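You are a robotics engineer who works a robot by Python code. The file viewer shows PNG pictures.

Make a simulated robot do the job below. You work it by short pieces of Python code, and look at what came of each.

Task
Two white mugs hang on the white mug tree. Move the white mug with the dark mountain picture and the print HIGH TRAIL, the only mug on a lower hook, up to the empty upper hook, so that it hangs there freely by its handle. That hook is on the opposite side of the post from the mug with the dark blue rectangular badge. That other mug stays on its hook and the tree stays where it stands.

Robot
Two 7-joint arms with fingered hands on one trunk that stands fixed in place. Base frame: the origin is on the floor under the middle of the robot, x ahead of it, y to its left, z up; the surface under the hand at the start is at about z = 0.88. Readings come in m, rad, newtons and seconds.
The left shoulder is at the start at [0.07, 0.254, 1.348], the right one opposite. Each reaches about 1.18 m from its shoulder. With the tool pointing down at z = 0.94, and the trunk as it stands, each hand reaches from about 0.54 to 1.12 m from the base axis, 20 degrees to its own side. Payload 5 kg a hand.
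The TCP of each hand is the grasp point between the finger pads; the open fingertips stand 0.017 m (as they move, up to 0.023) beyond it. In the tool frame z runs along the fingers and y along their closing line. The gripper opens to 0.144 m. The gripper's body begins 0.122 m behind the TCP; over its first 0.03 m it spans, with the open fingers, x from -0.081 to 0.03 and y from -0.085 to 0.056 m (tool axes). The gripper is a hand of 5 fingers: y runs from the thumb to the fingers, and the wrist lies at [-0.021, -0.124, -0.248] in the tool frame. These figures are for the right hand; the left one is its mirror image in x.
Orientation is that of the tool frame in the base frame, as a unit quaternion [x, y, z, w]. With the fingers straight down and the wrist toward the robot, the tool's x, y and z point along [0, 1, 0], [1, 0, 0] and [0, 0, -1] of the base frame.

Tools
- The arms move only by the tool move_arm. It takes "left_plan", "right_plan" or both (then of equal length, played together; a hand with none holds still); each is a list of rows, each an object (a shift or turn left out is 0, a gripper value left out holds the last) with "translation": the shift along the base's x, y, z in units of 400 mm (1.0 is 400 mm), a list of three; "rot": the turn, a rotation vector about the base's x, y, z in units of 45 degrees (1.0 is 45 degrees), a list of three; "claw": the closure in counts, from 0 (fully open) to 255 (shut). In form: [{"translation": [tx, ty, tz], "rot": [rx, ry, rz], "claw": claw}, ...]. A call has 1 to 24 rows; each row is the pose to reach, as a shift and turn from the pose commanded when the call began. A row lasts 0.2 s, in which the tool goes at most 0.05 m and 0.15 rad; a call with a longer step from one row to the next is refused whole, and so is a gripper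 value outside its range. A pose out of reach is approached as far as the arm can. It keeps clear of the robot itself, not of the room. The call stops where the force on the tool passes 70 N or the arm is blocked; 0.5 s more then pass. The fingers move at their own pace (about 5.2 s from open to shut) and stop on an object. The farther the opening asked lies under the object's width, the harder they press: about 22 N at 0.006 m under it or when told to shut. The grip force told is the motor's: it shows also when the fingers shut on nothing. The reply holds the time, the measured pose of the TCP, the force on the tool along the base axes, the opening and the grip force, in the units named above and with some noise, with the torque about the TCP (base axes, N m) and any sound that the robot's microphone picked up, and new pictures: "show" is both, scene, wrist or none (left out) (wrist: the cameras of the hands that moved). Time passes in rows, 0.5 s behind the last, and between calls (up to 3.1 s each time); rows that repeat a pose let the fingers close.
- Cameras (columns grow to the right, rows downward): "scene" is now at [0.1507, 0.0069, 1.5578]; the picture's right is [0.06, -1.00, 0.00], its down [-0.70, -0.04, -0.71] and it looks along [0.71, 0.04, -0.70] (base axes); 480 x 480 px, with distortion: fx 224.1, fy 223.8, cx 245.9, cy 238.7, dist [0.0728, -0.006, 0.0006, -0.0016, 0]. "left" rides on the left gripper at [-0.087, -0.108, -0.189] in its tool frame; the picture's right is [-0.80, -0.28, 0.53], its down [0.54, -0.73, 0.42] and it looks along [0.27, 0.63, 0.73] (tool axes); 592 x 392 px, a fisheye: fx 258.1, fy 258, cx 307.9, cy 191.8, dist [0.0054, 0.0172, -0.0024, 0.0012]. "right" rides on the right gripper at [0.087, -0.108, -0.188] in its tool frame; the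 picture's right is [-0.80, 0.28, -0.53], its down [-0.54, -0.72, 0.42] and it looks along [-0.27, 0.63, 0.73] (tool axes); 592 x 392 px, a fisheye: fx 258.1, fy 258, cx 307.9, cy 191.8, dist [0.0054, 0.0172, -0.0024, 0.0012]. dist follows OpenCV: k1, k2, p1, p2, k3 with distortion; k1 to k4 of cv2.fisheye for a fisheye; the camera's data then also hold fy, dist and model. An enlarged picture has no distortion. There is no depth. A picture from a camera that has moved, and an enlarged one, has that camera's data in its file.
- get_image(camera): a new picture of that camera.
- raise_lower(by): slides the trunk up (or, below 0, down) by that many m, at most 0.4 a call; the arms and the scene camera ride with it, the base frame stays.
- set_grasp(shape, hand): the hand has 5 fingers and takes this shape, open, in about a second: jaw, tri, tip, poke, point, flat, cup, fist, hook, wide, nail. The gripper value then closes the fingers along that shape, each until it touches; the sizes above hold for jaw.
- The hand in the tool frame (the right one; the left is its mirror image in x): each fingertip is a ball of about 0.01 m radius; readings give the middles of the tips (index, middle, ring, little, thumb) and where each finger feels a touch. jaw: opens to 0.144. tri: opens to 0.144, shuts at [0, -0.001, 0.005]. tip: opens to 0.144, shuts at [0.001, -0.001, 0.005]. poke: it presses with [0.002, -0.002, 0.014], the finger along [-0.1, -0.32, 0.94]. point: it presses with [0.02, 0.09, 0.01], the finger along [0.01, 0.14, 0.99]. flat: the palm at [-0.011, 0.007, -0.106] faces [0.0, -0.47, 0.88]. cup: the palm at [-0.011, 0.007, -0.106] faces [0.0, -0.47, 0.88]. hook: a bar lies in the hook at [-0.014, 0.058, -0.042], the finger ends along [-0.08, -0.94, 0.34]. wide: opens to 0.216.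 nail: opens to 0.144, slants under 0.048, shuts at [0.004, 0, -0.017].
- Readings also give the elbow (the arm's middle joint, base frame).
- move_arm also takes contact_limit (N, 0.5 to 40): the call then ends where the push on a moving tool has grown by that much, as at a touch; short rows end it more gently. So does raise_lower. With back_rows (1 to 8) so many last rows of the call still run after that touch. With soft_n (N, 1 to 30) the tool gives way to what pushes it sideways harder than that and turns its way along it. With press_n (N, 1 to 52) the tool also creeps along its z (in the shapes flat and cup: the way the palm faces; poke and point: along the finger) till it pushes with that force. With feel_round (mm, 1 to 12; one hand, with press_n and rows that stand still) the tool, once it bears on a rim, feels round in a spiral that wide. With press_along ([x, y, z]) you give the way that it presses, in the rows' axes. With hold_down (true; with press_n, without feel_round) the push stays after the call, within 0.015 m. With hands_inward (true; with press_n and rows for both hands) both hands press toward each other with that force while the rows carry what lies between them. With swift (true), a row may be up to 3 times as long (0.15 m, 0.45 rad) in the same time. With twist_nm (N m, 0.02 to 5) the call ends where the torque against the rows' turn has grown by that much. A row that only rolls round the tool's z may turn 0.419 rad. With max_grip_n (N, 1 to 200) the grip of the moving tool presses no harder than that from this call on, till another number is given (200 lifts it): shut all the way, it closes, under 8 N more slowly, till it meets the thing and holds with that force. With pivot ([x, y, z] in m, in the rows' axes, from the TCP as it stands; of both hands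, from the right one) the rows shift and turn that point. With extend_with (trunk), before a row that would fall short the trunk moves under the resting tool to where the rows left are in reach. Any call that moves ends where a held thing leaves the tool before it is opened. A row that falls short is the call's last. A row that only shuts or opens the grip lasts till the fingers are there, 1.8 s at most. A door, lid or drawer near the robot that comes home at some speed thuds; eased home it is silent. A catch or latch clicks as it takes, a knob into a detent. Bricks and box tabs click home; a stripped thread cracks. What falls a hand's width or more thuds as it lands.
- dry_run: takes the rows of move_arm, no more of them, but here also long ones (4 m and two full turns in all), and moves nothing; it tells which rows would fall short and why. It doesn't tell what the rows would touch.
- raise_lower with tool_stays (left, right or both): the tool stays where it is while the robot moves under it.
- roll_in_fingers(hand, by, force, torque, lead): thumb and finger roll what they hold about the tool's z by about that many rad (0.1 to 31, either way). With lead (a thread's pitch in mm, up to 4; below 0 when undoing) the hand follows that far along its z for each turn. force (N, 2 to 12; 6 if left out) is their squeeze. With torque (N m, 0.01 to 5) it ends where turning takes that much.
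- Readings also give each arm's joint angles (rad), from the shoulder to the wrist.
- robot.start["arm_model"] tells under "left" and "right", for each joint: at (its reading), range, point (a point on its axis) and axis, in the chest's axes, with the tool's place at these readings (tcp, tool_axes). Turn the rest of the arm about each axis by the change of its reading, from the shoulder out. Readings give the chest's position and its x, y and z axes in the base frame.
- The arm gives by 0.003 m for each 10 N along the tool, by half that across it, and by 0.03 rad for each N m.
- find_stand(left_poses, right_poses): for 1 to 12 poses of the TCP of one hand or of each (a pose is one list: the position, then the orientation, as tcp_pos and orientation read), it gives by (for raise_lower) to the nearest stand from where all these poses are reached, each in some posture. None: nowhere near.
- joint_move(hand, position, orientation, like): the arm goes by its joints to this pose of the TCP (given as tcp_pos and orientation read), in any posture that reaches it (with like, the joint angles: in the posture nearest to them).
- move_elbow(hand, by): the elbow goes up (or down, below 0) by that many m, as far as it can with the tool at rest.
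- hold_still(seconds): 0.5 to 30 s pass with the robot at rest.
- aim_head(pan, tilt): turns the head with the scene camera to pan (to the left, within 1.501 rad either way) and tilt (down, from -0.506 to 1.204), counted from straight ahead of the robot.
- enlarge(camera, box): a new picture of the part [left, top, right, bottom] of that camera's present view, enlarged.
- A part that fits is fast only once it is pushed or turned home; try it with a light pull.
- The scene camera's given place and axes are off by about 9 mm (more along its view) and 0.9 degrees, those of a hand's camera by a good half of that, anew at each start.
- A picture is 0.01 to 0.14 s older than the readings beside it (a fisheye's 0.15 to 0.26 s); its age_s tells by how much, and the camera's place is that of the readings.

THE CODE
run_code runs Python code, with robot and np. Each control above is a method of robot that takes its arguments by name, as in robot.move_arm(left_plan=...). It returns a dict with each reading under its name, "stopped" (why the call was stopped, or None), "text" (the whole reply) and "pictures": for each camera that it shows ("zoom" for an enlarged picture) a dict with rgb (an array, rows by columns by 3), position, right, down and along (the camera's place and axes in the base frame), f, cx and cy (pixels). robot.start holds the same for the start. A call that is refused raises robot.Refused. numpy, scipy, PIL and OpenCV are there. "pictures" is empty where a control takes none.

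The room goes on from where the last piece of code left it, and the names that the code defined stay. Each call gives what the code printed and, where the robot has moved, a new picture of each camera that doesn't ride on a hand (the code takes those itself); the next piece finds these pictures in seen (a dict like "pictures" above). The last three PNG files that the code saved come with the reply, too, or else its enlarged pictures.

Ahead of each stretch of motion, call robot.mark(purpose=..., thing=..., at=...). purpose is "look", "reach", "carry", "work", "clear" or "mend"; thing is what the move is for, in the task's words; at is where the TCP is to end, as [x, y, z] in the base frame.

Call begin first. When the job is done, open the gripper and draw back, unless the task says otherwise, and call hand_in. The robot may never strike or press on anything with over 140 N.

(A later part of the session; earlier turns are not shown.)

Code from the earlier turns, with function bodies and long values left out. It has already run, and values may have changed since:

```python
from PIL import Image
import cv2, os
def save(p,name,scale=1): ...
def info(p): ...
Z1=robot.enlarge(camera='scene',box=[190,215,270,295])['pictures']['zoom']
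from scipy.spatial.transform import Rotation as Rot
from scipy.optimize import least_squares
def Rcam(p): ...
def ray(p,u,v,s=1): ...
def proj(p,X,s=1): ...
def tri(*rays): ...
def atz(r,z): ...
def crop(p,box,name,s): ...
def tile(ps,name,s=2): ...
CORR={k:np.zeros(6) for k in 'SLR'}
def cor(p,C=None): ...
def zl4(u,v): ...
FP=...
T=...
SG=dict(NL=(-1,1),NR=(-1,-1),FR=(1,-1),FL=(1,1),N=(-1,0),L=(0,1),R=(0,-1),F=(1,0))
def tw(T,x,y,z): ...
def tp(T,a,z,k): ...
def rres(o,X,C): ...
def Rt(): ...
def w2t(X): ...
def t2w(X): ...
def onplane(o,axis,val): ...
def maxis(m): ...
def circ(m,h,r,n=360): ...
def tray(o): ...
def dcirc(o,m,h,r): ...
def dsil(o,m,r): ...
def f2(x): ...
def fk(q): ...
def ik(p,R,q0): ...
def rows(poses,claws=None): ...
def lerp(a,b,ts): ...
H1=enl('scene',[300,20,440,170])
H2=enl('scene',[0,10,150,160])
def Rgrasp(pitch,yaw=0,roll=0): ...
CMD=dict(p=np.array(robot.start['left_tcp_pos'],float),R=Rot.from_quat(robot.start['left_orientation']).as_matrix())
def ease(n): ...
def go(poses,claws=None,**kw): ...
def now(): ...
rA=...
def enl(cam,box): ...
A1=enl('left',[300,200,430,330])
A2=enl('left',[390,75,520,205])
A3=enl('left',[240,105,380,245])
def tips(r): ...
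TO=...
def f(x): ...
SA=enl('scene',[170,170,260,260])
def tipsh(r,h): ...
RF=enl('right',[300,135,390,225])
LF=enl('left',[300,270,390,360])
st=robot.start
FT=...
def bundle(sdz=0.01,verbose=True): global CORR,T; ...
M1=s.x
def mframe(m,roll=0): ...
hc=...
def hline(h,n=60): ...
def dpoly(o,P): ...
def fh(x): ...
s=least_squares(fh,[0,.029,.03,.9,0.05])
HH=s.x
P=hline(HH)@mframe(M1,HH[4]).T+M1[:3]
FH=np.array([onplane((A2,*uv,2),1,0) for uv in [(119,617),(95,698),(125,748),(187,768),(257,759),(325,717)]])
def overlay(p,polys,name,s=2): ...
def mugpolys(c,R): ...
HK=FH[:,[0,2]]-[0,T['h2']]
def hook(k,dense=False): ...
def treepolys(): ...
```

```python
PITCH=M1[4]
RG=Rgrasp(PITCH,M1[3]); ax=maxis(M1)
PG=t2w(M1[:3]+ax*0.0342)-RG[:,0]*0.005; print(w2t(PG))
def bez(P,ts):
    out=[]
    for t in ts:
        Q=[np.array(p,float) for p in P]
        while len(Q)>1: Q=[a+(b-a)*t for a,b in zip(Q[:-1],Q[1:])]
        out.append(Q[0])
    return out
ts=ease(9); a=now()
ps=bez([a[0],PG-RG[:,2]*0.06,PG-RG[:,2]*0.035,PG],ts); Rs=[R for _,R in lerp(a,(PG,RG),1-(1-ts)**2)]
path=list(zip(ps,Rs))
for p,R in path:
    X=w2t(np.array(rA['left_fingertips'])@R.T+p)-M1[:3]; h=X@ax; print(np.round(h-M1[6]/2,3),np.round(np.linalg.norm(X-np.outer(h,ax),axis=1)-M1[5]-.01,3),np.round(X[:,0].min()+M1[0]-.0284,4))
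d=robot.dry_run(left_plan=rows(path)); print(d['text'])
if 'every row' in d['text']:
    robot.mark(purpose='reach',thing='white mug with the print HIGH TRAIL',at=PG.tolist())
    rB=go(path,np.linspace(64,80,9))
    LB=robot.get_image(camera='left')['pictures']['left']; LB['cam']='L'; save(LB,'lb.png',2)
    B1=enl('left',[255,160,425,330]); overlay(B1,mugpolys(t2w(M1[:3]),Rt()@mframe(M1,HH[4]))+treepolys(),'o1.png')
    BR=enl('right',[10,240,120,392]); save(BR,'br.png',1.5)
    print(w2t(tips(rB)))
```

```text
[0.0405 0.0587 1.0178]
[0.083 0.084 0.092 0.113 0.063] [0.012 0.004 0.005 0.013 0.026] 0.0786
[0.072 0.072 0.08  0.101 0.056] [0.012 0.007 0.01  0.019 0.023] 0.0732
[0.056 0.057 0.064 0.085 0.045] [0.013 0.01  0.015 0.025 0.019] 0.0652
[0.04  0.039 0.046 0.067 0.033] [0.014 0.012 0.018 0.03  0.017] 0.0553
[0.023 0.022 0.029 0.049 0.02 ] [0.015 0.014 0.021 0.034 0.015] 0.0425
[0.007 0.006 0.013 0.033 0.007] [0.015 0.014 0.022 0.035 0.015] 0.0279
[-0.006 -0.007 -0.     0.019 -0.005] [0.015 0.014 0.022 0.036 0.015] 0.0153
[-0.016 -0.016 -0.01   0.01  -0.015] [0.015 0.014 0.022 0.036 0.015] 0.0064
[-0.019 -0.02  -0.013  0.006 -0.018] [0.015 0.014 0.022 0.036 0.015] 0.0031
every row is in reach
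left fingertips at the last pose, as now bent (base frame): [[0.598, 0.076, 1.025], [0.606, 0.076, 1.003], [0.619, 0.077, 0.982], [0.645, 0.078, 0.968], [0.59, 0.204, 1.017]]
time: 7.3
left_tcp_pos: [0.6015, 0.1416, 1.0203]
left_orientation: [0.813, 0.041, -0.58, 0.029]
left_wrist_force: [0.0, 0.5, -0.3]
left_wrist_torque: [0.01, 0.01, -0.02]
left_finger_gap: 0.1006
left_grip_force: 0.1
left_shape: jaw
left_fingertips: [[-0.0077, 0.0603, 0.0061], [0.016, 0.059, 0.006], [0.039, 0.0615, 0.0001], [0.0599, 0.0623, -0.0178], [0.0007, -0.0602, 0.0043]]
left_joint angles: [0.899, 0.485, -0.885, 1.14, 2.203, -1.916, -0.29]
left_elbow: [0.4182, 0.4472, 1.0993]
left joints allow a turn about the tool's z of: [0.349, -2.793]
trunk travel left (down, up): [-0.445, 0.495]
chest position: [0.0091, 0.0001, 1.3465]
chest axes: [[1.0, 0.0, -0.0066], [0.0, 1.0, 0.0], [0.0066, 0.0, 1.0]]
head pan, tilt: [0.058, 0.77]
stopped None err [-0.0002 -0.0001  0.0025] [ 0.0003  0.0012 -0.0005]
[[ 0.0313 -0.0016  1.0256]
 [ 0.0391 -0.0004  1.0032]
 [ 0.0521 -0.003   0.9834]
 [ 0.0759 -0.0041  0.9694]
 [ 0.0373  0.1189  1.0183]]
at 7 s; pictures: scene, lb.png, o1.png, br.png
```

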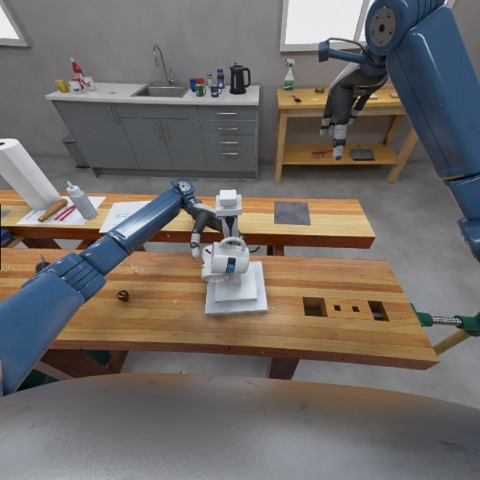

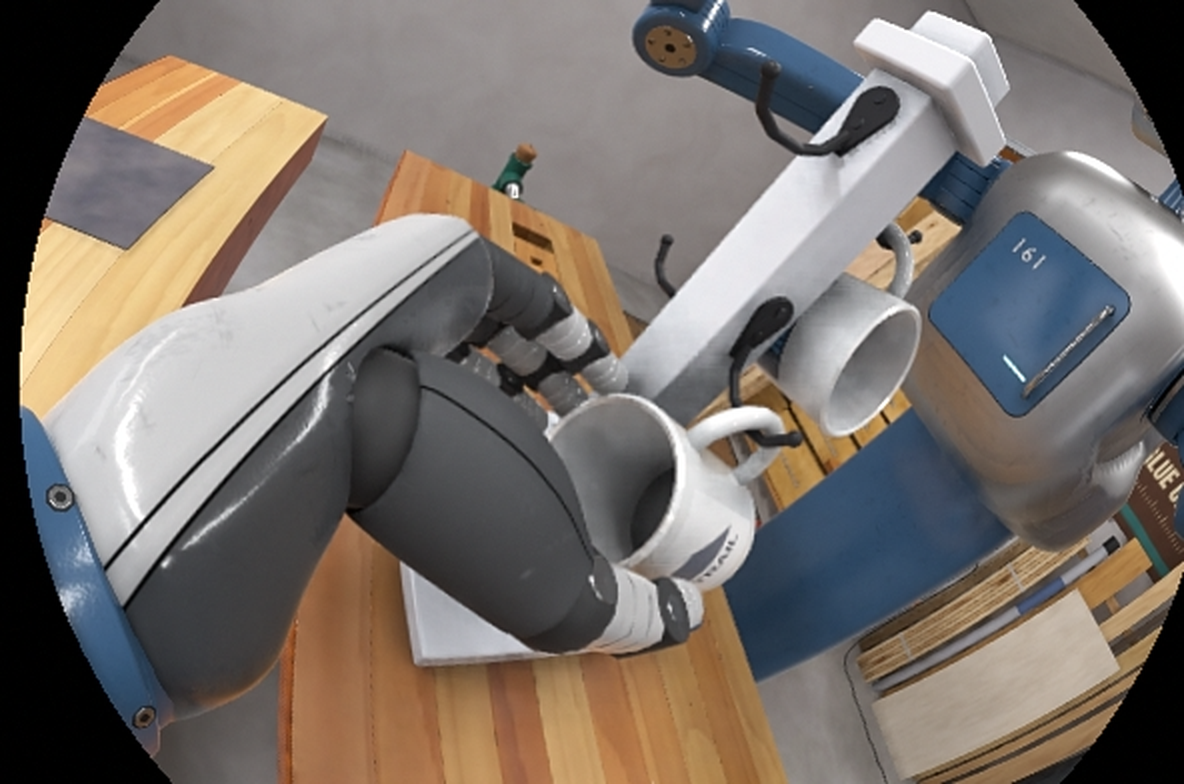

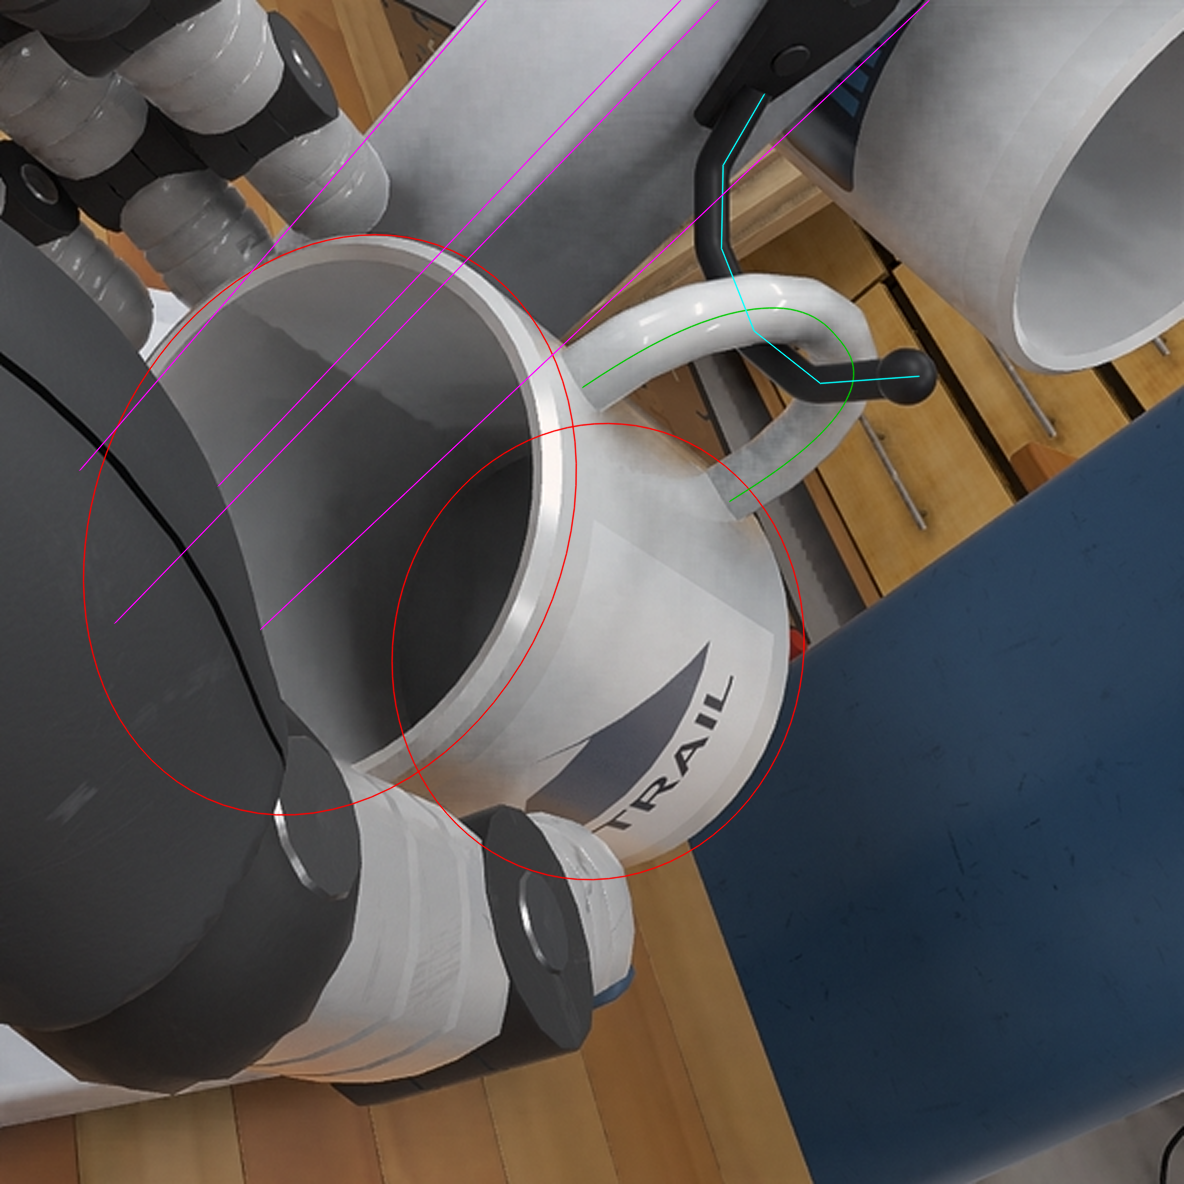

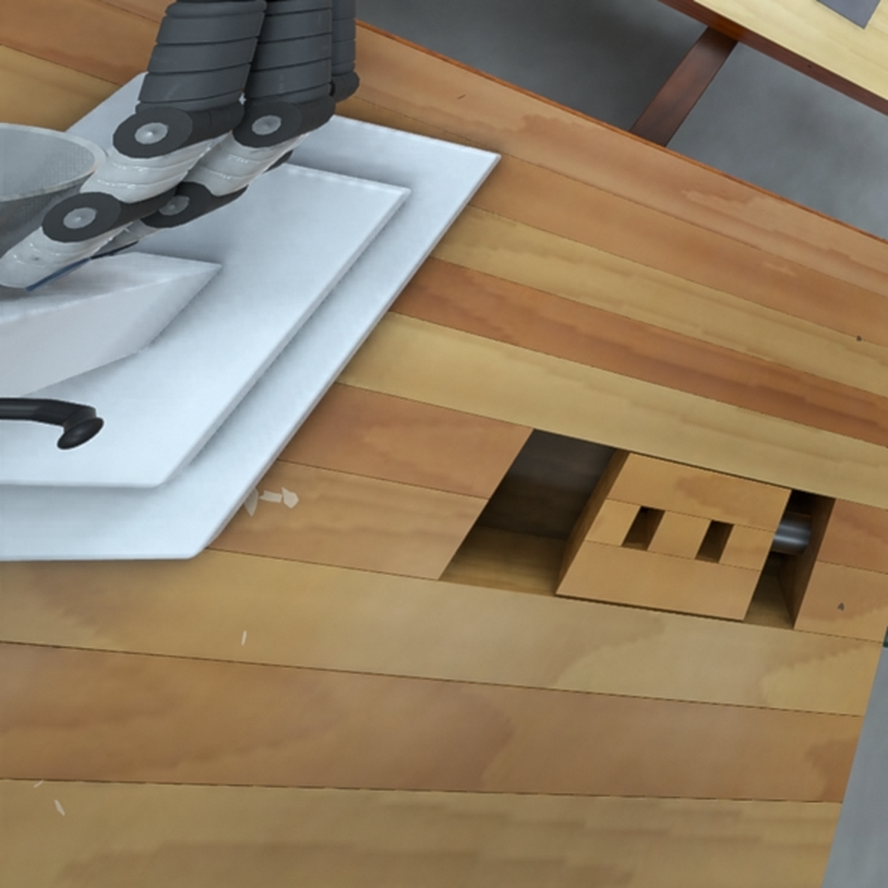

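```python
B2=enl('left',[360,15,480,135])
rC=go([now()],175)
C1=enl('left',[255,160,425,330]); overlay(C1,mugpolys(t2w(M1[:3]),Rt()@mframe(M1,HH[4]))+treepolys(),'o1.png')
overlay(B2,treepolys(),'o2.png')
CS=enl('scene',[180,215,270,305]); overlay(CS,mugpolys(t2w(M1[:3]),Rt()@mframe(M1,HH[4]))+treepolys(),'o3.png')
print(w2t(tips(rC)))
```

```text
time: 8.9
left_tcp_pos: [0.6013, 0.1419, 1.0204]
left_orientation: [0.813, 0.042, -0.58, 0.031]
left_wrist_force: [0.9, 0.6, -1.0]
left_mean force: [-0.29, 0.1, -0.02]
left_wrist_torque: [0.0, -0.01, 0.03]
left_finger_gap: 0.0679
left_grip_force: 22.1
left_shape: jaw
left_fingertips: [[-0.0078, 0.0432, 0.0058], [0.0154, 0.0464, 0.0059], [0.0388, 0.0382, -0.0008], [0.0593, 0.0406, -0.0171], [0.0003, -0.0477, 0.0047]]
left_touch: [[-0.0067, 0.0368, 0.0064], [0.0164, 0.0389, 0.0056], [0.0336, 0.0295, 0.0003], -, [-0.0003, -0.0405, 0.0046]]
left_joint angles: [0.899, 0.487, -0.885, 1.14, 2.203, -1.916, -0.29]
left_elbow: [0.4182, 0.4472, 1.0993]
left joints allow a turn about the tool's z of: [0.349, -2.793]
trunk travel left (down, up): [-0.445, 0.495]
chest position: [0.009, 0.0002, 1.3465]
chest axes: [[1.0, 0.0001, -0.0065], [-0.0001, 1.0, 0.0], [0.0065, 0.0, 1.0]]
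head pan, tilt: [0.058, 0.77]
stopped None err [-0.0004  0.0002  0.0026] [-0.0018  0.001   0.0035]
[[0.0318 0.0158 1.026 ]
 [0.0392 0.0125 1.004 ]
 [0.0532 0.0205 0.984 ]
 [0.0753 0.0179 0.97  ]
 [0.0363 0.1067 1.0185]]
at 9 s; pictures: scene, o1.png, o2.png, o3.png
```

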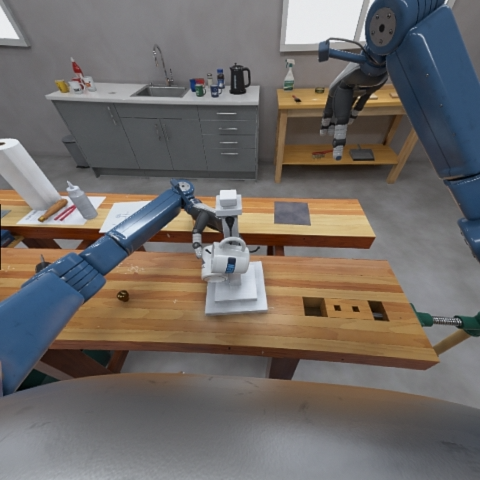

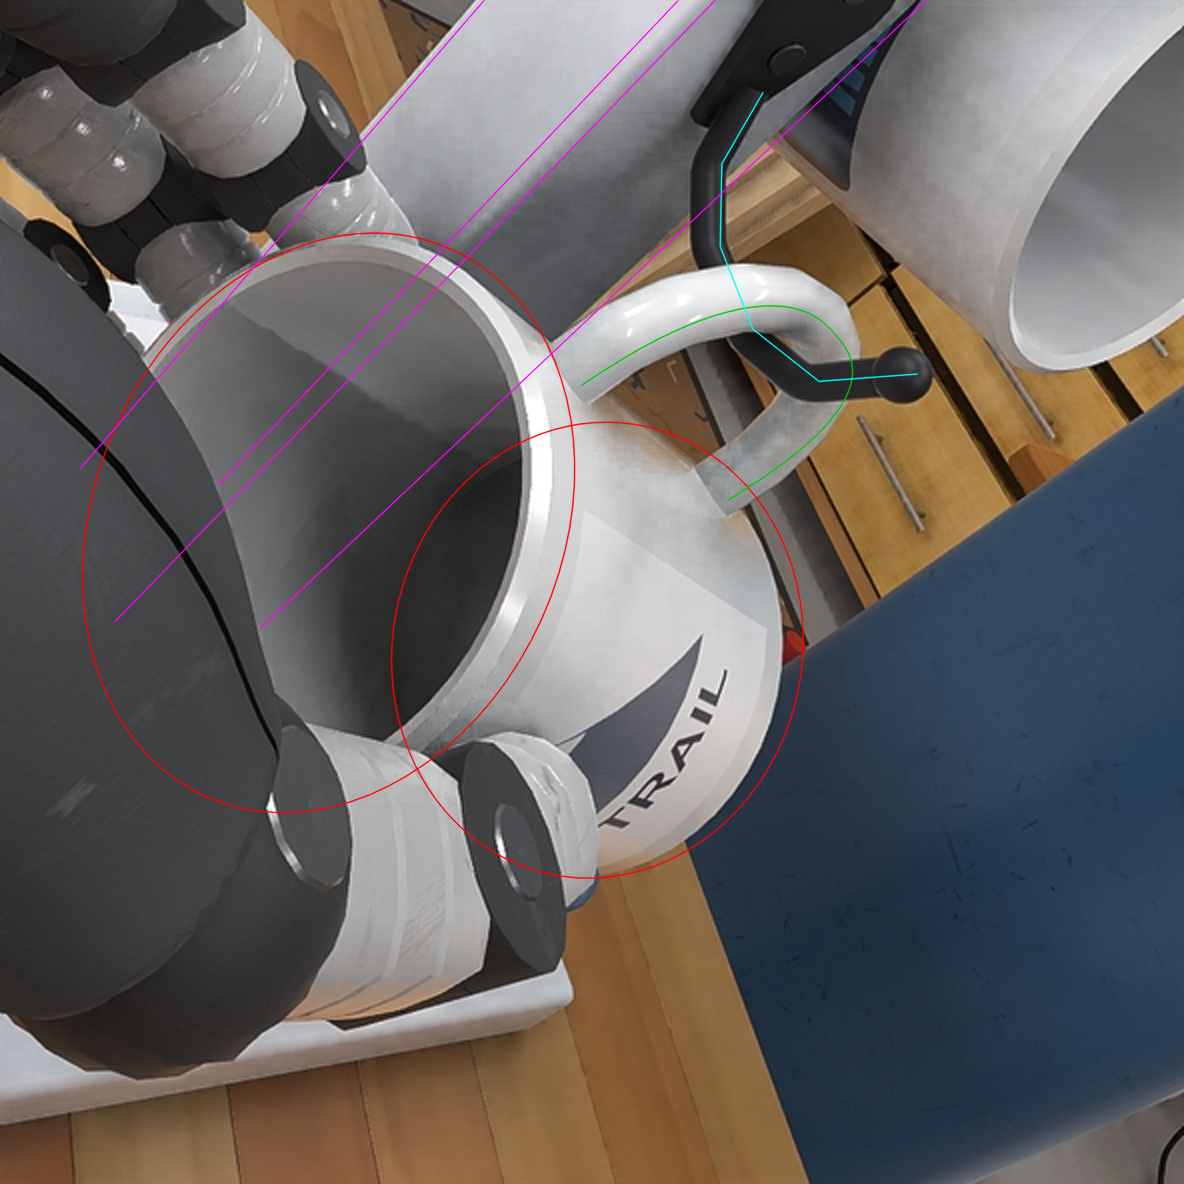

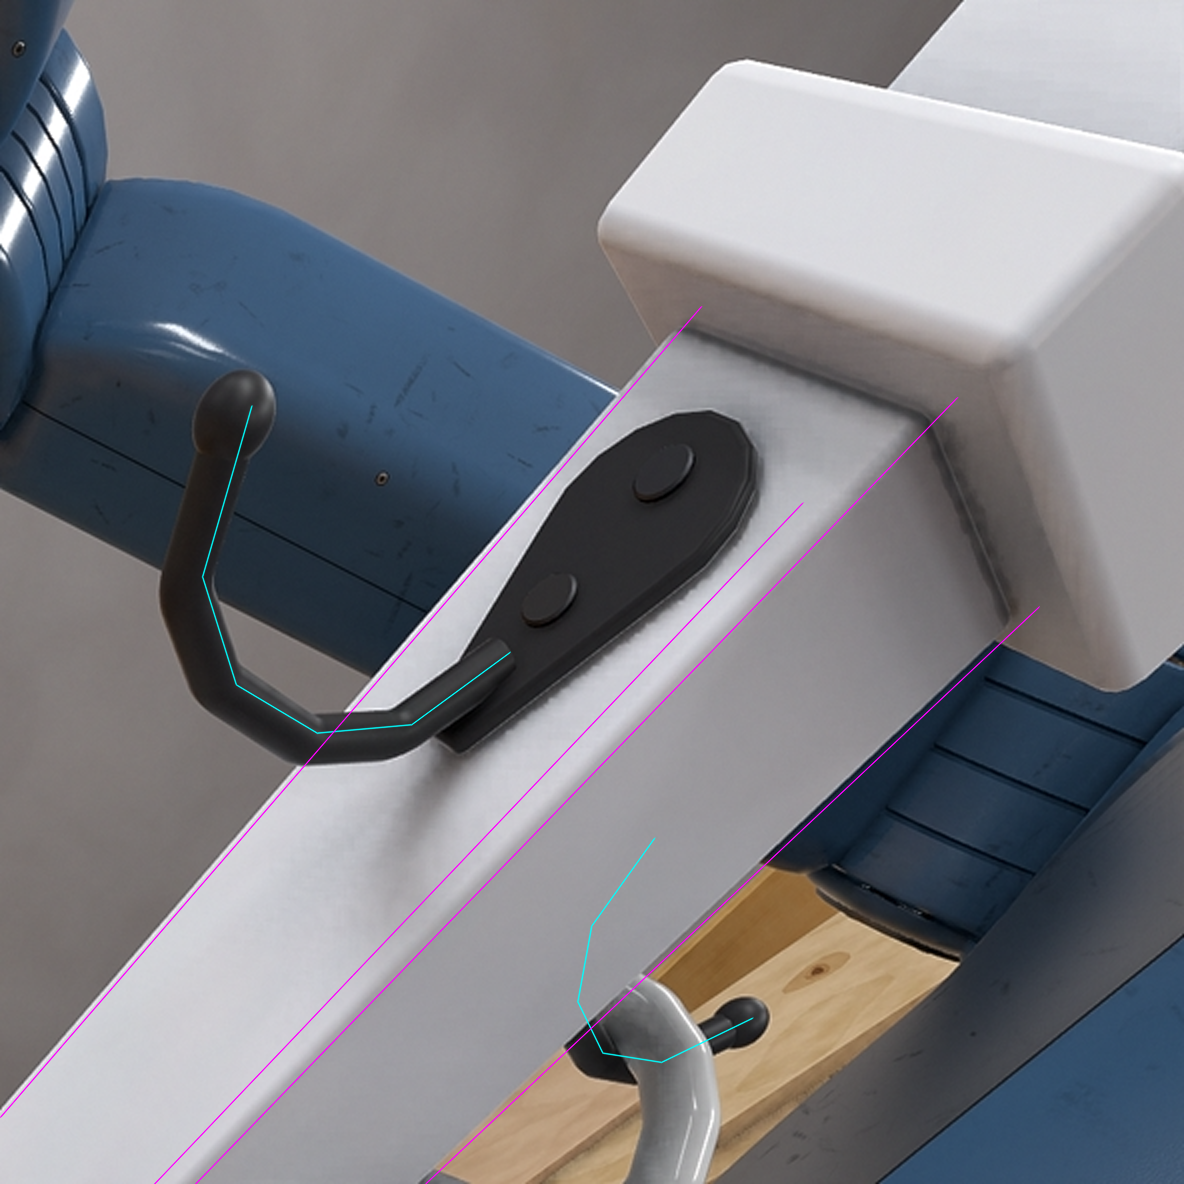

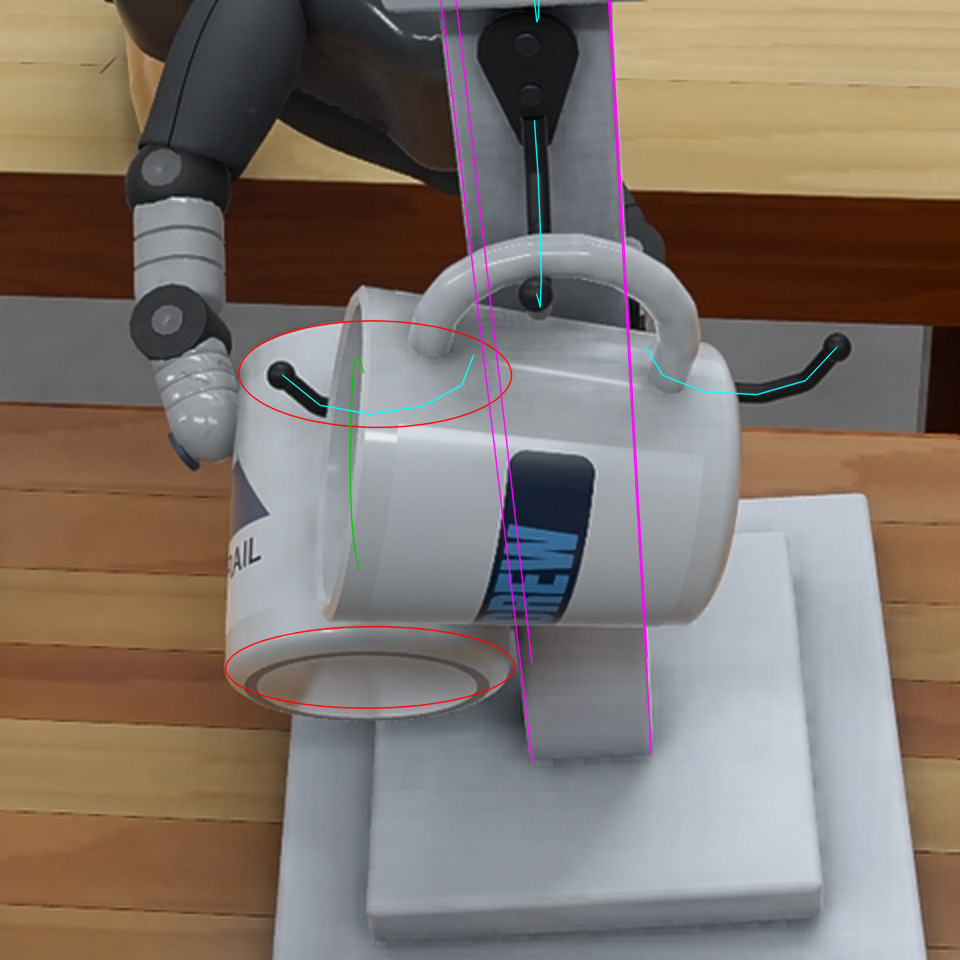

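```python
def clear(c,R,k):
    Hk=(hook(k,True)-c)@R; rad=np.full(len(Hk),.0027); rad[0]=.004
    hl=hline(HH); dh=(np.linalg.norm(Hk[:,None]-hl[None],axis=2).min(1)-rad-.005).min()
    dr=np.hypot(Hk[:,1],Hk[:,2])-M1[5]; da=np.abs(Hk[:,0])-M1[6]/2
    db=(np.where(da>0,np.hypot(np.maximum(dr,0),da),dr)-rad).min()
    t=np.linspace(0,2*np.pi,72); S=np.vstack([np.c_[h+0*t,M1[5]*np.cos(t),M1[5]*np.sin(t)] for h in np.linspace(-.5,.5,9)*M1[6]])@R.T+c
    dp=lambda S: np.linalg.norm(np.maximum(np.abs(S[:,:2])-T['ap'],0),axis=1).min()
    return np.array([dh,db,min(dp(S),dp(hl@R.T+c)-.005)])
RM0=mframe(M1,HH[4]+0.02); CM0=M1[:3]+[0.0005,0.0005,0]
HOLE=np.array([0.006,0,M1[5]+0.0122]); print(CM0+RM0@HOLE,clear(CM0,RM0,'L'))
for roll in (0,.2,.35,.5,.65):
    R=Rot.from_euler('x',roll).as_matrix()@RM0; out=[]
    for r in (.058,.062,.066,.070,.074,.078,.084,.092):
        zs=np.arange(1.055,1.095,.0005); cl=[clear(np.array([-.001,r,z])-R@HOLE,R,'L')[:2].min() for z in zs]; i=int(np.argmax(cl)); out.append((r,round(float(zs[i]),4),round(float(cl[i])*1000,1)))
    print(roll,out)
```

```text
[-0.0012  0.0567  1.0537] [-0.0005  0.0179  0.0006]
0 [(0.058, 1.0645, 7.6), (0.062, 1.0685, 5.2), (0.066, 1.0715, 3.6), (0.07, 1.0735, 3.0), (0.074, 1.075, 3.1), (0.078, 1.0755, 3.9), (0.084, 1.075, 6.4), (0.092, 1.0735, 11.3)]
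0.2 [(0.058, 1.0645, 9.1), (0.062, 1.067, 7.9), (0.066, 1.071, 5.7), (0.07, 1.074, 4.5), (0.074, 1.076, 4.4), (0.078, 1.0775, 5.1), (0.084, 1.079, 7.3), (0.092, 1.0795, 12.3)]
0.35 [(0.058, 1.0645, 9.2), (0.062, 1.066, 9.1), (0.066, 1.07, 7.0), (0.07, 1.074, 5.5), (0.074, 1.077, 5.3), (0.078, 1.079, 6.2), (0.084, 1.0815, 8.7), (0.092, 1.084, 13.6)]
0.5 [(0.058, 1.0645, 8.3), (0.062, 1.0655, 8.9), (0.066, 1.0685, 8.4), (0.07, 1.0735, 6.6), (0.074, 1.078, 6.4), (0.078, 1.081, 7.5), (0.084, 1.0845, 10.2), (0.092, 1.087, 14.5)]
0.65 [(0.058, 1.065, 6.7), (0.062, 1.0655, 8.0), (0.066, 1.068, 8.9), (0.07, 1.0735, 7.7), (0.074, 1.079, 7.6), (0.078, 1.083, 8.5), (0.084, 1.0865, 10.7), (0.092, 1.09, 15.1)]
at 9 s; pictures: none, as the robot has not moved
```

```python
HW0=CM0+RM0@HOLE; G0=(w2t(CMD['p']),Rt().T@CMD['R'])
def Dm(roll,yaw=0,pitch=0): return Rot.from_euler('z',yaw).as_matrix()@Rot.from_euler('x',roll).as_matrix()@Rot.from_euler('y',-pitch).as_matrix()
def tcp_for(h,roll,yaw=0,pitch=0):
    D=Dm(roll,yaw,pitch); return t2w(np.array(h)+D@(G0[0]-HW0)),Rt()@D@G0[1]
K1=[(.0572,1.0575,.02),(.058,1.062,.09),(.059,1.0645,.18)]
K2=[(.0605,1.0655,.27),(.063,1.0665,.37),(.066,1.069,.45),(.070,1.0735,.5),(.074,1.078,.52),(.080,1.083,.52),(.092,1.089,.52)]
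p1=[tcp_for((-.001,r,z),a) for r,z,a in K1]; p2=[tcp_for((-.001,r,z),a) for r,z,a in K2]
print(robot.dry_run(left_plan=rows(p1+p2+[tcp_for((.06,.12,1.12),.3,.4),tcp_for((.125,.06,1.17),-.2,1.1),tcp_for((.10,0,1.193),-.55,np.pi/2),tcp_for((.074,0,1.18),-.55,np.pi/2),tcp_for((.057,0,1.156),-.1,np.pi/2)]))['text'])
robot.mark(purpose='carry',thing='white mug with the print HIGH TRAIL',at=tcp_for((.057,0,1.156),-.1,np.pi/2)[0].tolist())
rD=go(p1)
def mug_now(r):
    Rg=Rot.from_quat(r['left_orientation']).as_matrix(); return np.array(r['left_tcp_pos'])+Rg@MT[0],Rg@MT[1]
Rg=Rot.from_quat(rC['left_orientation']).as_matrix(); MT=(Rg.T@(t2w(CM0)-np.array(rC['left_tcp_pos'])),Rg.T@Rt()@RM0)
D1=enl('left',[255,160,425,330]); overlay(D1,mugpolys(*mug_now(rD))+treepolys(),'o1.png')
DS=enl('scene',[180,215,270,305]); overlay(DS,mugpolys(*mug_now(rD))+treepolys(),'o3.png')
```

```text
every row is in reach
left fingertips at the last pose, as now bent (base frame): [[0.663, 0.121, 1.131], [0.667, 0.13, 1.109], [0.66, 0.142, 1.089], [0.661, 0.166, 1.075], [0.573, 0.117, 1.115]]
time: 9.9
left_tcp_pos: [0.5998, 0.15, 1.0292]
left_orientation: [0.808, 0.091, -0.581, -0.043]
left_wrist_force: [-0.7, 0.5, -3.2]
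left_wrist_torque: [0.0, -0.14, 0.03]
left_finger_gap: 0.0674
left_grip_force: 22.3
left_shape: jaw
left_fingertips: [[-0.0078, 0.0432, 0.0058], [0.0167, 0.0463, 0.0058], [0.0387, 0.0373, -0.0001], [0.0593, 0.0406, -0.0171], [0.0003, -0.0477, 0.0047]]
left_touch: [[-0.0063, 0.0365, 0.0068], [0.016, 0.0381, 0.0058], [0.0352, 0.0306, -0.0004], -, [0.0001, -0.0404, 0.0045]]
left_joint angles: [0.988, 0.538, -1.019, 1.183, 2.21, -1.887, -0.185]
left_elbow: [0.4291, 0.4663, 1.1329]
left joints allow a turn about the tool's z of: [0.524, -2.618]
trunk travel left (down, up): [-0.445, 0.495]
chest position: [0.0093, 0.0002, 1.3462]
chest axes: [[1.0, 0.0, -0.0068], [0.0, 1.0, -0.0001], [0.0068, 0.0001, 1.0]]
head pan, tilt: [0.058, 0.77]
stopped None err [-0.0011 -0.0004 -0.0004] [-0.0037 -0.0028 -0.0024]
at 10 s; pictures: scene, o1.png, o3.png
```

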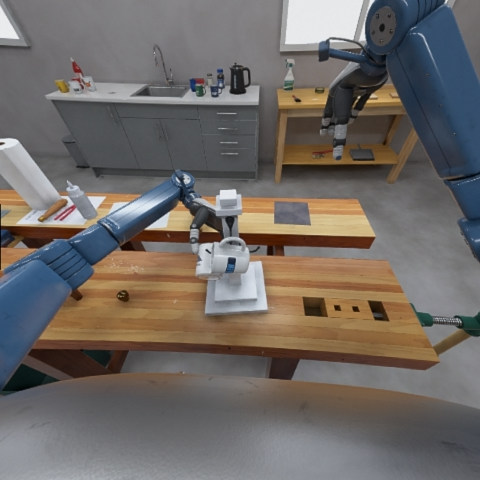

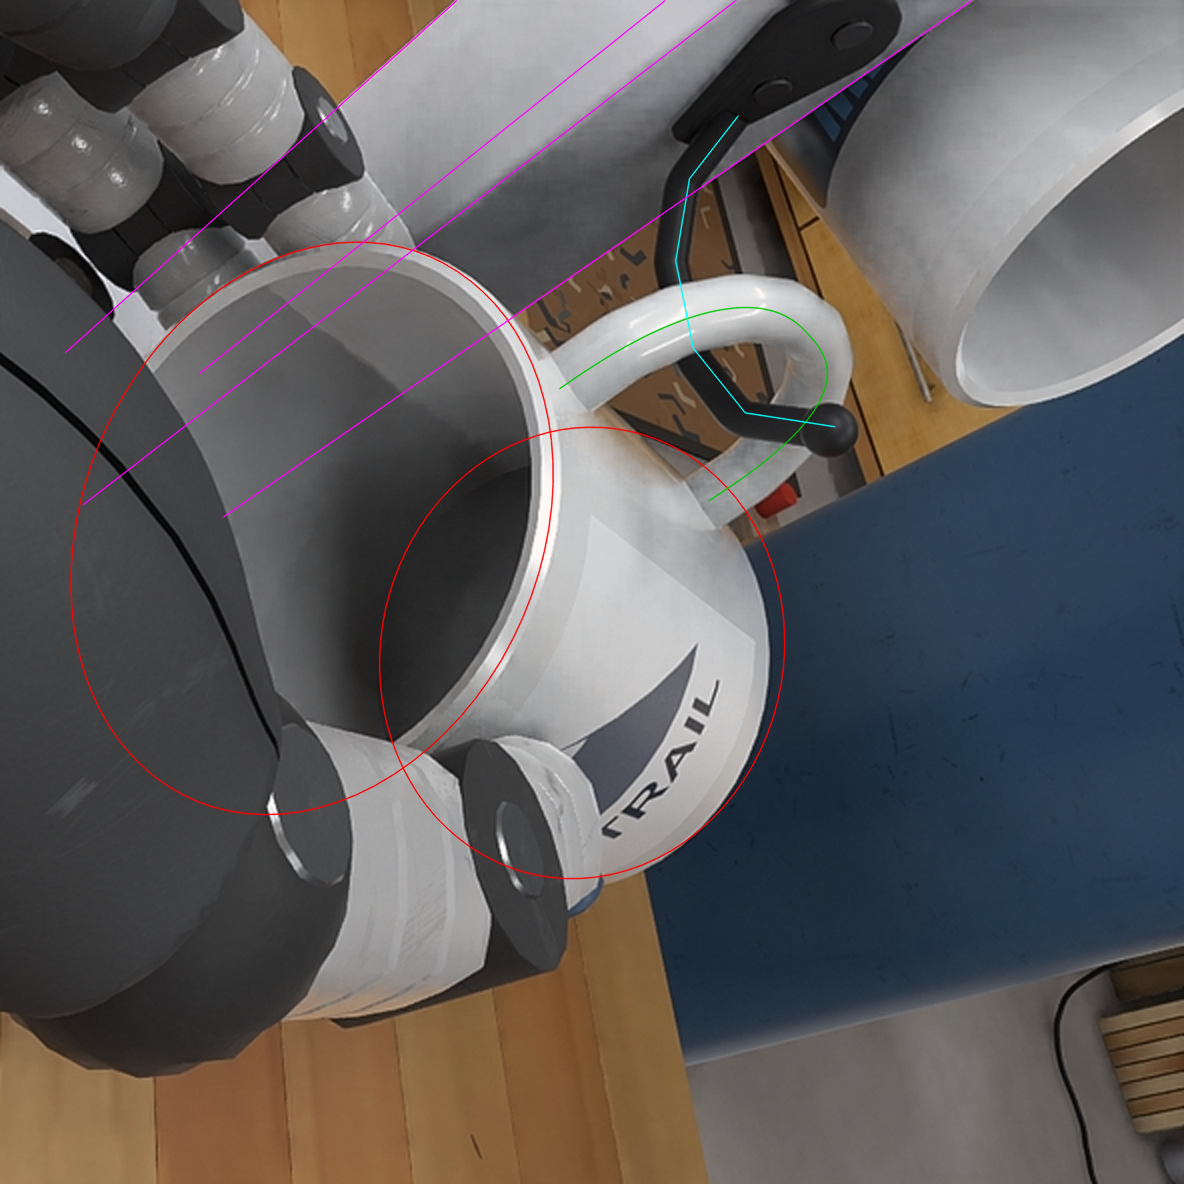

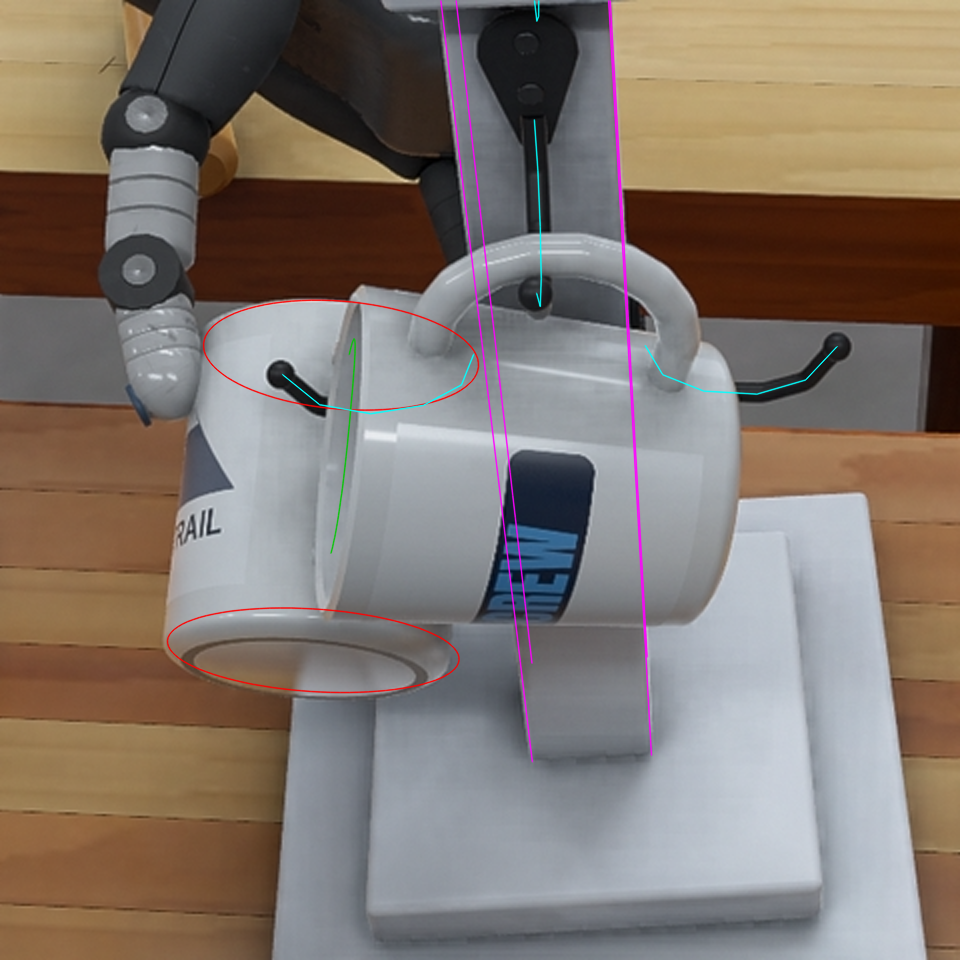

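```python
def fitmug(r,rim,hand,sil=(),foot=()):
    c0,R0_=mug_now(r); c0=w2t(c0); R0_=Rt().T@R0_; t=np.linspace(0,2*np.pi,240)
    def pose(x): return c0+x[:3],R0_@Rot.from_rotvec(x[3:]).as_matrix()
    def f(x):
        c,R=pose(x); ring=lambda h,rr: np.c_[h+0*t,rr*np.cos(t),rr*np.sin(t)]@R.T+c
        res=[dpoly(o,ring(M1[6]/2,M1[5])) for o in rim]+[dpoly(o,hline(HH)@R.T+c) for o in hand]+[dpoly(o,ring(-M1[6]/2,M1[7])) for o in foot]
        for o in sil:
            oo,d=tray(o); n=np.cross(d,R[:,0]); n/=np.linalg.norm(n); res.append(abs((c-oo)@n)-M1[5])
        return np.r_[np.array(res)/0.0007,x[:3]/0.004,x[3:]/0.08]
    s=least_squares(f,np.zeros(6)); print('shift',s.x,'res',np.round(s.fun*.7,1)); c,R=pose(s.x)
    Rg=Rot.from_quat(r['left_orientation']).as_matrix(); return (Rg.T@(t2w(c)-np.array(r['left_tcp_pos'])),Rg.T@Rt()@R),c,R
O=lambda P,L:[(P,*q,2) for q in L]
MT,cD,RD=fitmug(rD,O(D1,[(150,350),(240,272),(350,243),(450,265),(520,330),(556,420),(559,510),(535,610),(490,690)])+O(DS,[(215,313),(270,298),(330,300)]),
  O(D1,[(574,384),(640,337),(700,314),(755,310),(803,327),(822,370),(798,438),(750,478),(702,505)]),O(DS,[(164,625),(183,470),(198,350),(452,635)]))
print('hole',cD+RD@HOLE,'axis',RD[:,0],clear(cD,RD,'L'))
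HW0=cD+RD@HOLE; G0=(w2t(CMD['p']),Rt().T@CMD['R']); D0=Dm(.18)
def tcp_for(h,roll,yaw=0,pitch=0):
    D=Dm(roll,yaw,pitch)@D0.T; return t2w(np.array(h)+D@(G0[0]-HW0)),Rt()@D@G0[1]
def mug_for(h,roll,yaw=0,pitch=0):
    R=Dm(roll,yaw,pitch)@D0.T@RD; return np.array(h)-R@HOLE,R
print('axis at roll 0',(D0.T@RD)[:,0])
K2=[(.0605,1.0645,.26),(.063,1.0665,.36),(.066,1.069,.45),(.070,1.0735,.5),(.074,1.078,.52),(.080,1.083,.52),(.091,1.0885,.52)]
KK=[((-.001,r,z),a,0) for r,z,a in K2]
YAW=np.pi/2-np.arctan2((D0.T@RD)[1,0],(D0.T@RD)[0,0])
n=17; u=np.linspace(0,1,n+1)[1:]; tt=0.55*u+ (3-2*0.55)*u**2+(0.55-2)*u**3
hs=bez([(-.001,.091,1.0885),(0,.19,1.13),(.19,.07,1.18),(.15,-.001,1.205),(.100,-.001,1.1935)],tt)
v=np.minimum(1,np.minimum(np.arange(1,n+1)/3.5,np.arange(n,0,-1)/4.5)); e=np.cumsum(v)/v.sum()
KK+=[(h,.52-1.04*s_,YAW*s_) for h,s_ in zip(hs,e)]
path=[tcp_for(*k) for k in KK]; q=np.array(rD['left_joint angles']); prev=now()
OB=np.vstack([hook(k,True) for k in 'LF']+[np.linspace([0,0,.92],[0,0,1.26],40)])
for k,(p,R) in zip(KK,path):
    c,Rm=mug_for(*k); q,e_=ik(p,R,q); cam=w2t(p+R@[-.087,-.108,-.189]); ft=w2t(np.array(rD['left_fingertips'])@R.T+p)
    print(np.round(k[0],3),'L',np.round(clear(c,Rm,'L')*1000),'F',np.round(clear(c,Rm,'F')[:2]*1000),'cam',round(np.linalg.norm(OB-cam,axis=1).min(),2),'tips',round(np.linalg.norm(OB[:,None]-ft,axis=2).min(),3),
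      'step',round(np.linalg.norm(p-prev[0]),3),round(Rot.from_matrix(R@prev[1].T).magnitude(),3),np.round(q,1),np.round(fk(q)[2][5],2)); prev=(p,R)
print(robot.dry_run(left_plan=rows(path))['text'])
```

```text
shift [ 0.0018  0.0014  0.0004  0.0181 -0.0328 -0.0045] res [-0.2 -0.5  0.2  0.2  0.2  0.1  0.  -0.2 -0.2  0.5  0.1 -0.8 -0.4  0.4
  0.2 -0.1  0.6 -0.2  0.6  0.3 -0.6 -0.3 -0.1 -0.1 -0.5  0.3  0.2  0.1
  0.2 -0.3 -0. ]
hole [-0.0019  0.0599  1.0612] axis [ 0.9324 -0.087   0.3509] [0.0062 0.0122 0.0128]
axis at roll 0 [ 0.9324 -0.0228  0.3608]
[-0.001  0.06   1.064] L [ 9. 10. 17.] F [ 98. 111.] cam 0.18 tips 0.043 step 0.005 0.08 [ 1.   0.5 -1.   1.1  2.2 -1.9 -0.1] [0.83 0.28 1.12]
[-0.001  0.063  1.066] L [ 9.  9. 24.] F [ 98. 111.] cam 0.17 tips 0.047 step 0.006 0.1 [ 1.   0.5 -1.1  1.2  2.1 -1.9 -0.1] [0.83 0.28 1.14]
[-0.001  0.066  1.069] L [ 8.  8. 30.] F [ 97. 110.] cam 0.17 tips 0.05 step 0.007 0.09 [ 1.1  0.5 -1.1  1.2  2.1 -1.9 -0. ] [0.83 0.27 1.15]
[-0.001  0.07   1.074] L [ 7.  7. 36.] F [ 96. 109.] cam 0.17 tips 0.047 step 0.008 0.05 [ 1.1  0.5 -1.1  1.2  2.1 -1.9  0. ] [0.83 0.27 1.16]
[-0.001  0.074  1.078] L [ 7.  7. 40.] F [ 95. 108.] cam 0.17 tips 0.044 step 0.007 0.02 [ 1.1  0.6 -1.1  1.2  2.1 -2.   0. ] [0.83 0.28 1.16]
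[-0.001  0.08   1.083] L [ 9.  9. 46.] F [ 95. 108.] cam 0.18 tips 0.041 step 0.008 0.0 [ 1.1  0.6 -1.1  1.2  2.1 -2.   0. ] [0.83 0.28 1.17]
[-0.001  0.091  1.088] L [15. 13. 57.] F [100. 112.] cam 0.18 tips 0.04 step 0.012 0.0 [ 1.1  0.6 -1.1  1.2  2.1 -2.   0. ] [0.83 0.29 1.17]
[0.001 0.104 1.095] L [27. 22. 71.] F [107. 118.] cam 0.2 tips 0.042 step 0.016 0.039 [ 1.1  0.6 -1.1  1.2  2.1 -2.   0. ] [0.83 0.32 1.18]
[0.007 0.117 1.104] L [40. 30. 84.] F [113. 124.] cam 0.23 tips 0.052 step 0.017 0.078 [ 1.1  0.7 -1.1  1.2  2.2 -1.9  0. ] [0.82 0.35 1.18]
[0.019 0.124 1.114] L [47. 33. 89.] F [116. 129.] cam 0.26 tips 0.066 step 0.017 0.117 [ 1.1  0.7 -1.   1.2  2.2 -1.9  0. ] [0.81 0.39 1.19]
[0.037 0.126 1.125] L [49. 25. 82.] F [113. 128.] cam 0.29 tips 0.086 step 0.019 0.137 [ 1.   0.7 -1.   1.2  2.3 -1.8  0. ] [0.81 0.42 1.19]
[0.059 0.12  1.138] L [55. 29. 70.] F [103. 114.] cam 0.31 tips 0.11 step 0.023 0.137 [ 1.   0.8 -0.9  1.2  2.3 -1.7  0. ] [0.8  0.45 1.19]
[0.082 0.108 1.15 ] L [69. 50. 65.] F [87. 91.] cam 0.33 tips 0.126 step 0.026 0.137 [ 1.   0.8 -0.9  1.3  2.3 -1.6  0. ] [0.79 0.46 1.2 ]
[0.103 0.091 1.162] L [90. 60. 66.] F [69. 69.] cam 0.33 tips 0.125 step 0.027 0.137 [ 0.9  0.8 -0.8  1.3  2.3 -1.5  0. ] [0.78 0.47 1.2 ]
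[0.12  0.072 1.172] L [114.  68.  67.] F [51. 51.] cam 0.32 tips 0.125 step 0.025 0.137 [ 0.9  0.8 -0.8  1.4  2.3 -1.3  0. ] [0.77 0.46 1.2 ]
[0.131 0.053 1.181] L [129.  83.  67.] F [42. 40.] cam 0.31 tips 0.126 step 0.022 0.137 [ 0.8  0.8 -0.7  1.5  2.3 -1.2  0. ] [0.74 0.45 1.2 ]
[0.136 0.036 1.188] L [140.  92.  69.] F [39. 35.] cam 0.29 tips 0.109 step 0.017 0.137 [ 0.8  0.9 -0.7  1.6  2.3 -1.   0. ] [0.71 0.44 1.2 ]
[0.135 0.022 1.193] L [147.  98.  73.] F [40. 35.] cam 0.27 tips 0.091 step 0.014 0.137 [ 0.7  0.9 -0.7  1.7  2.3 -0.8  0. ] [0.68 0.43 1.2 ]
[0.129 0.011 1.195] L [150. 104.  74.] F [41. 34.] cam 0.25 tips 0.076 step 0.012 0.137 [ 0.6  0.9 -0.7  1.8  2.2 -0.6  0. ] [0.64 0.41 1.19]
[0.121 0.005 1.196] L [150. 106.  75.] F [39. 30.] cam 0.23 tips 0.063 step 0.011 0.137 [ 0.6  1.  -0.7  1.9  2.2 -0.4  0.1] [0.6  0.4  1.18]
[0.113 0.001 1.196] L [148. 104.  73.] F [34. 24.] cam 0.21 tips 0.055 step 0.01 0.121 [ 0.5  1.  -0.7  2.   2.1 -0.2  0.1] [0.56 0.38 1.17]
[ 0.106 -0.001  1.195] L [145.  99.  67.] F [29. 20.] cam 0.2 tips 0.051 step 0.009 0.091 [ 0.6  1.1 -0.8  2.1  2.1  0.   0. ] [0.53 0.37 1.16]
[ 0.102 -0.001  1.194] L [141.  96.  62.] F [25. 17.] cam 0.2 tips 0.049 step 0.006 0.061 [ 0.6  1.1 -0.9  2.1  2.1  0.1 -0. ] [0.52 0.36 1.16]
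[ 0.1   -0.001  1.194] L [139.  94.  60.] F [24. 16.] cam 0.2 tips 0.049 step 0.002 0.03 [ 0.6  1.2 -0.9  2.2  2.1  0.2 -0. ] [0.51 0.36 1.16]
every row is in reach
left fingertips at the last pose, as now bent (base frame): [[0.71, 0.128, 1.192], [0.723, 0.138, 1.173], [0.723, 0.151, 1.152], [0.73, 0.175, 1.142], [0.634, 0.123, 1.141]]
at 10 s; pictures: scene
```

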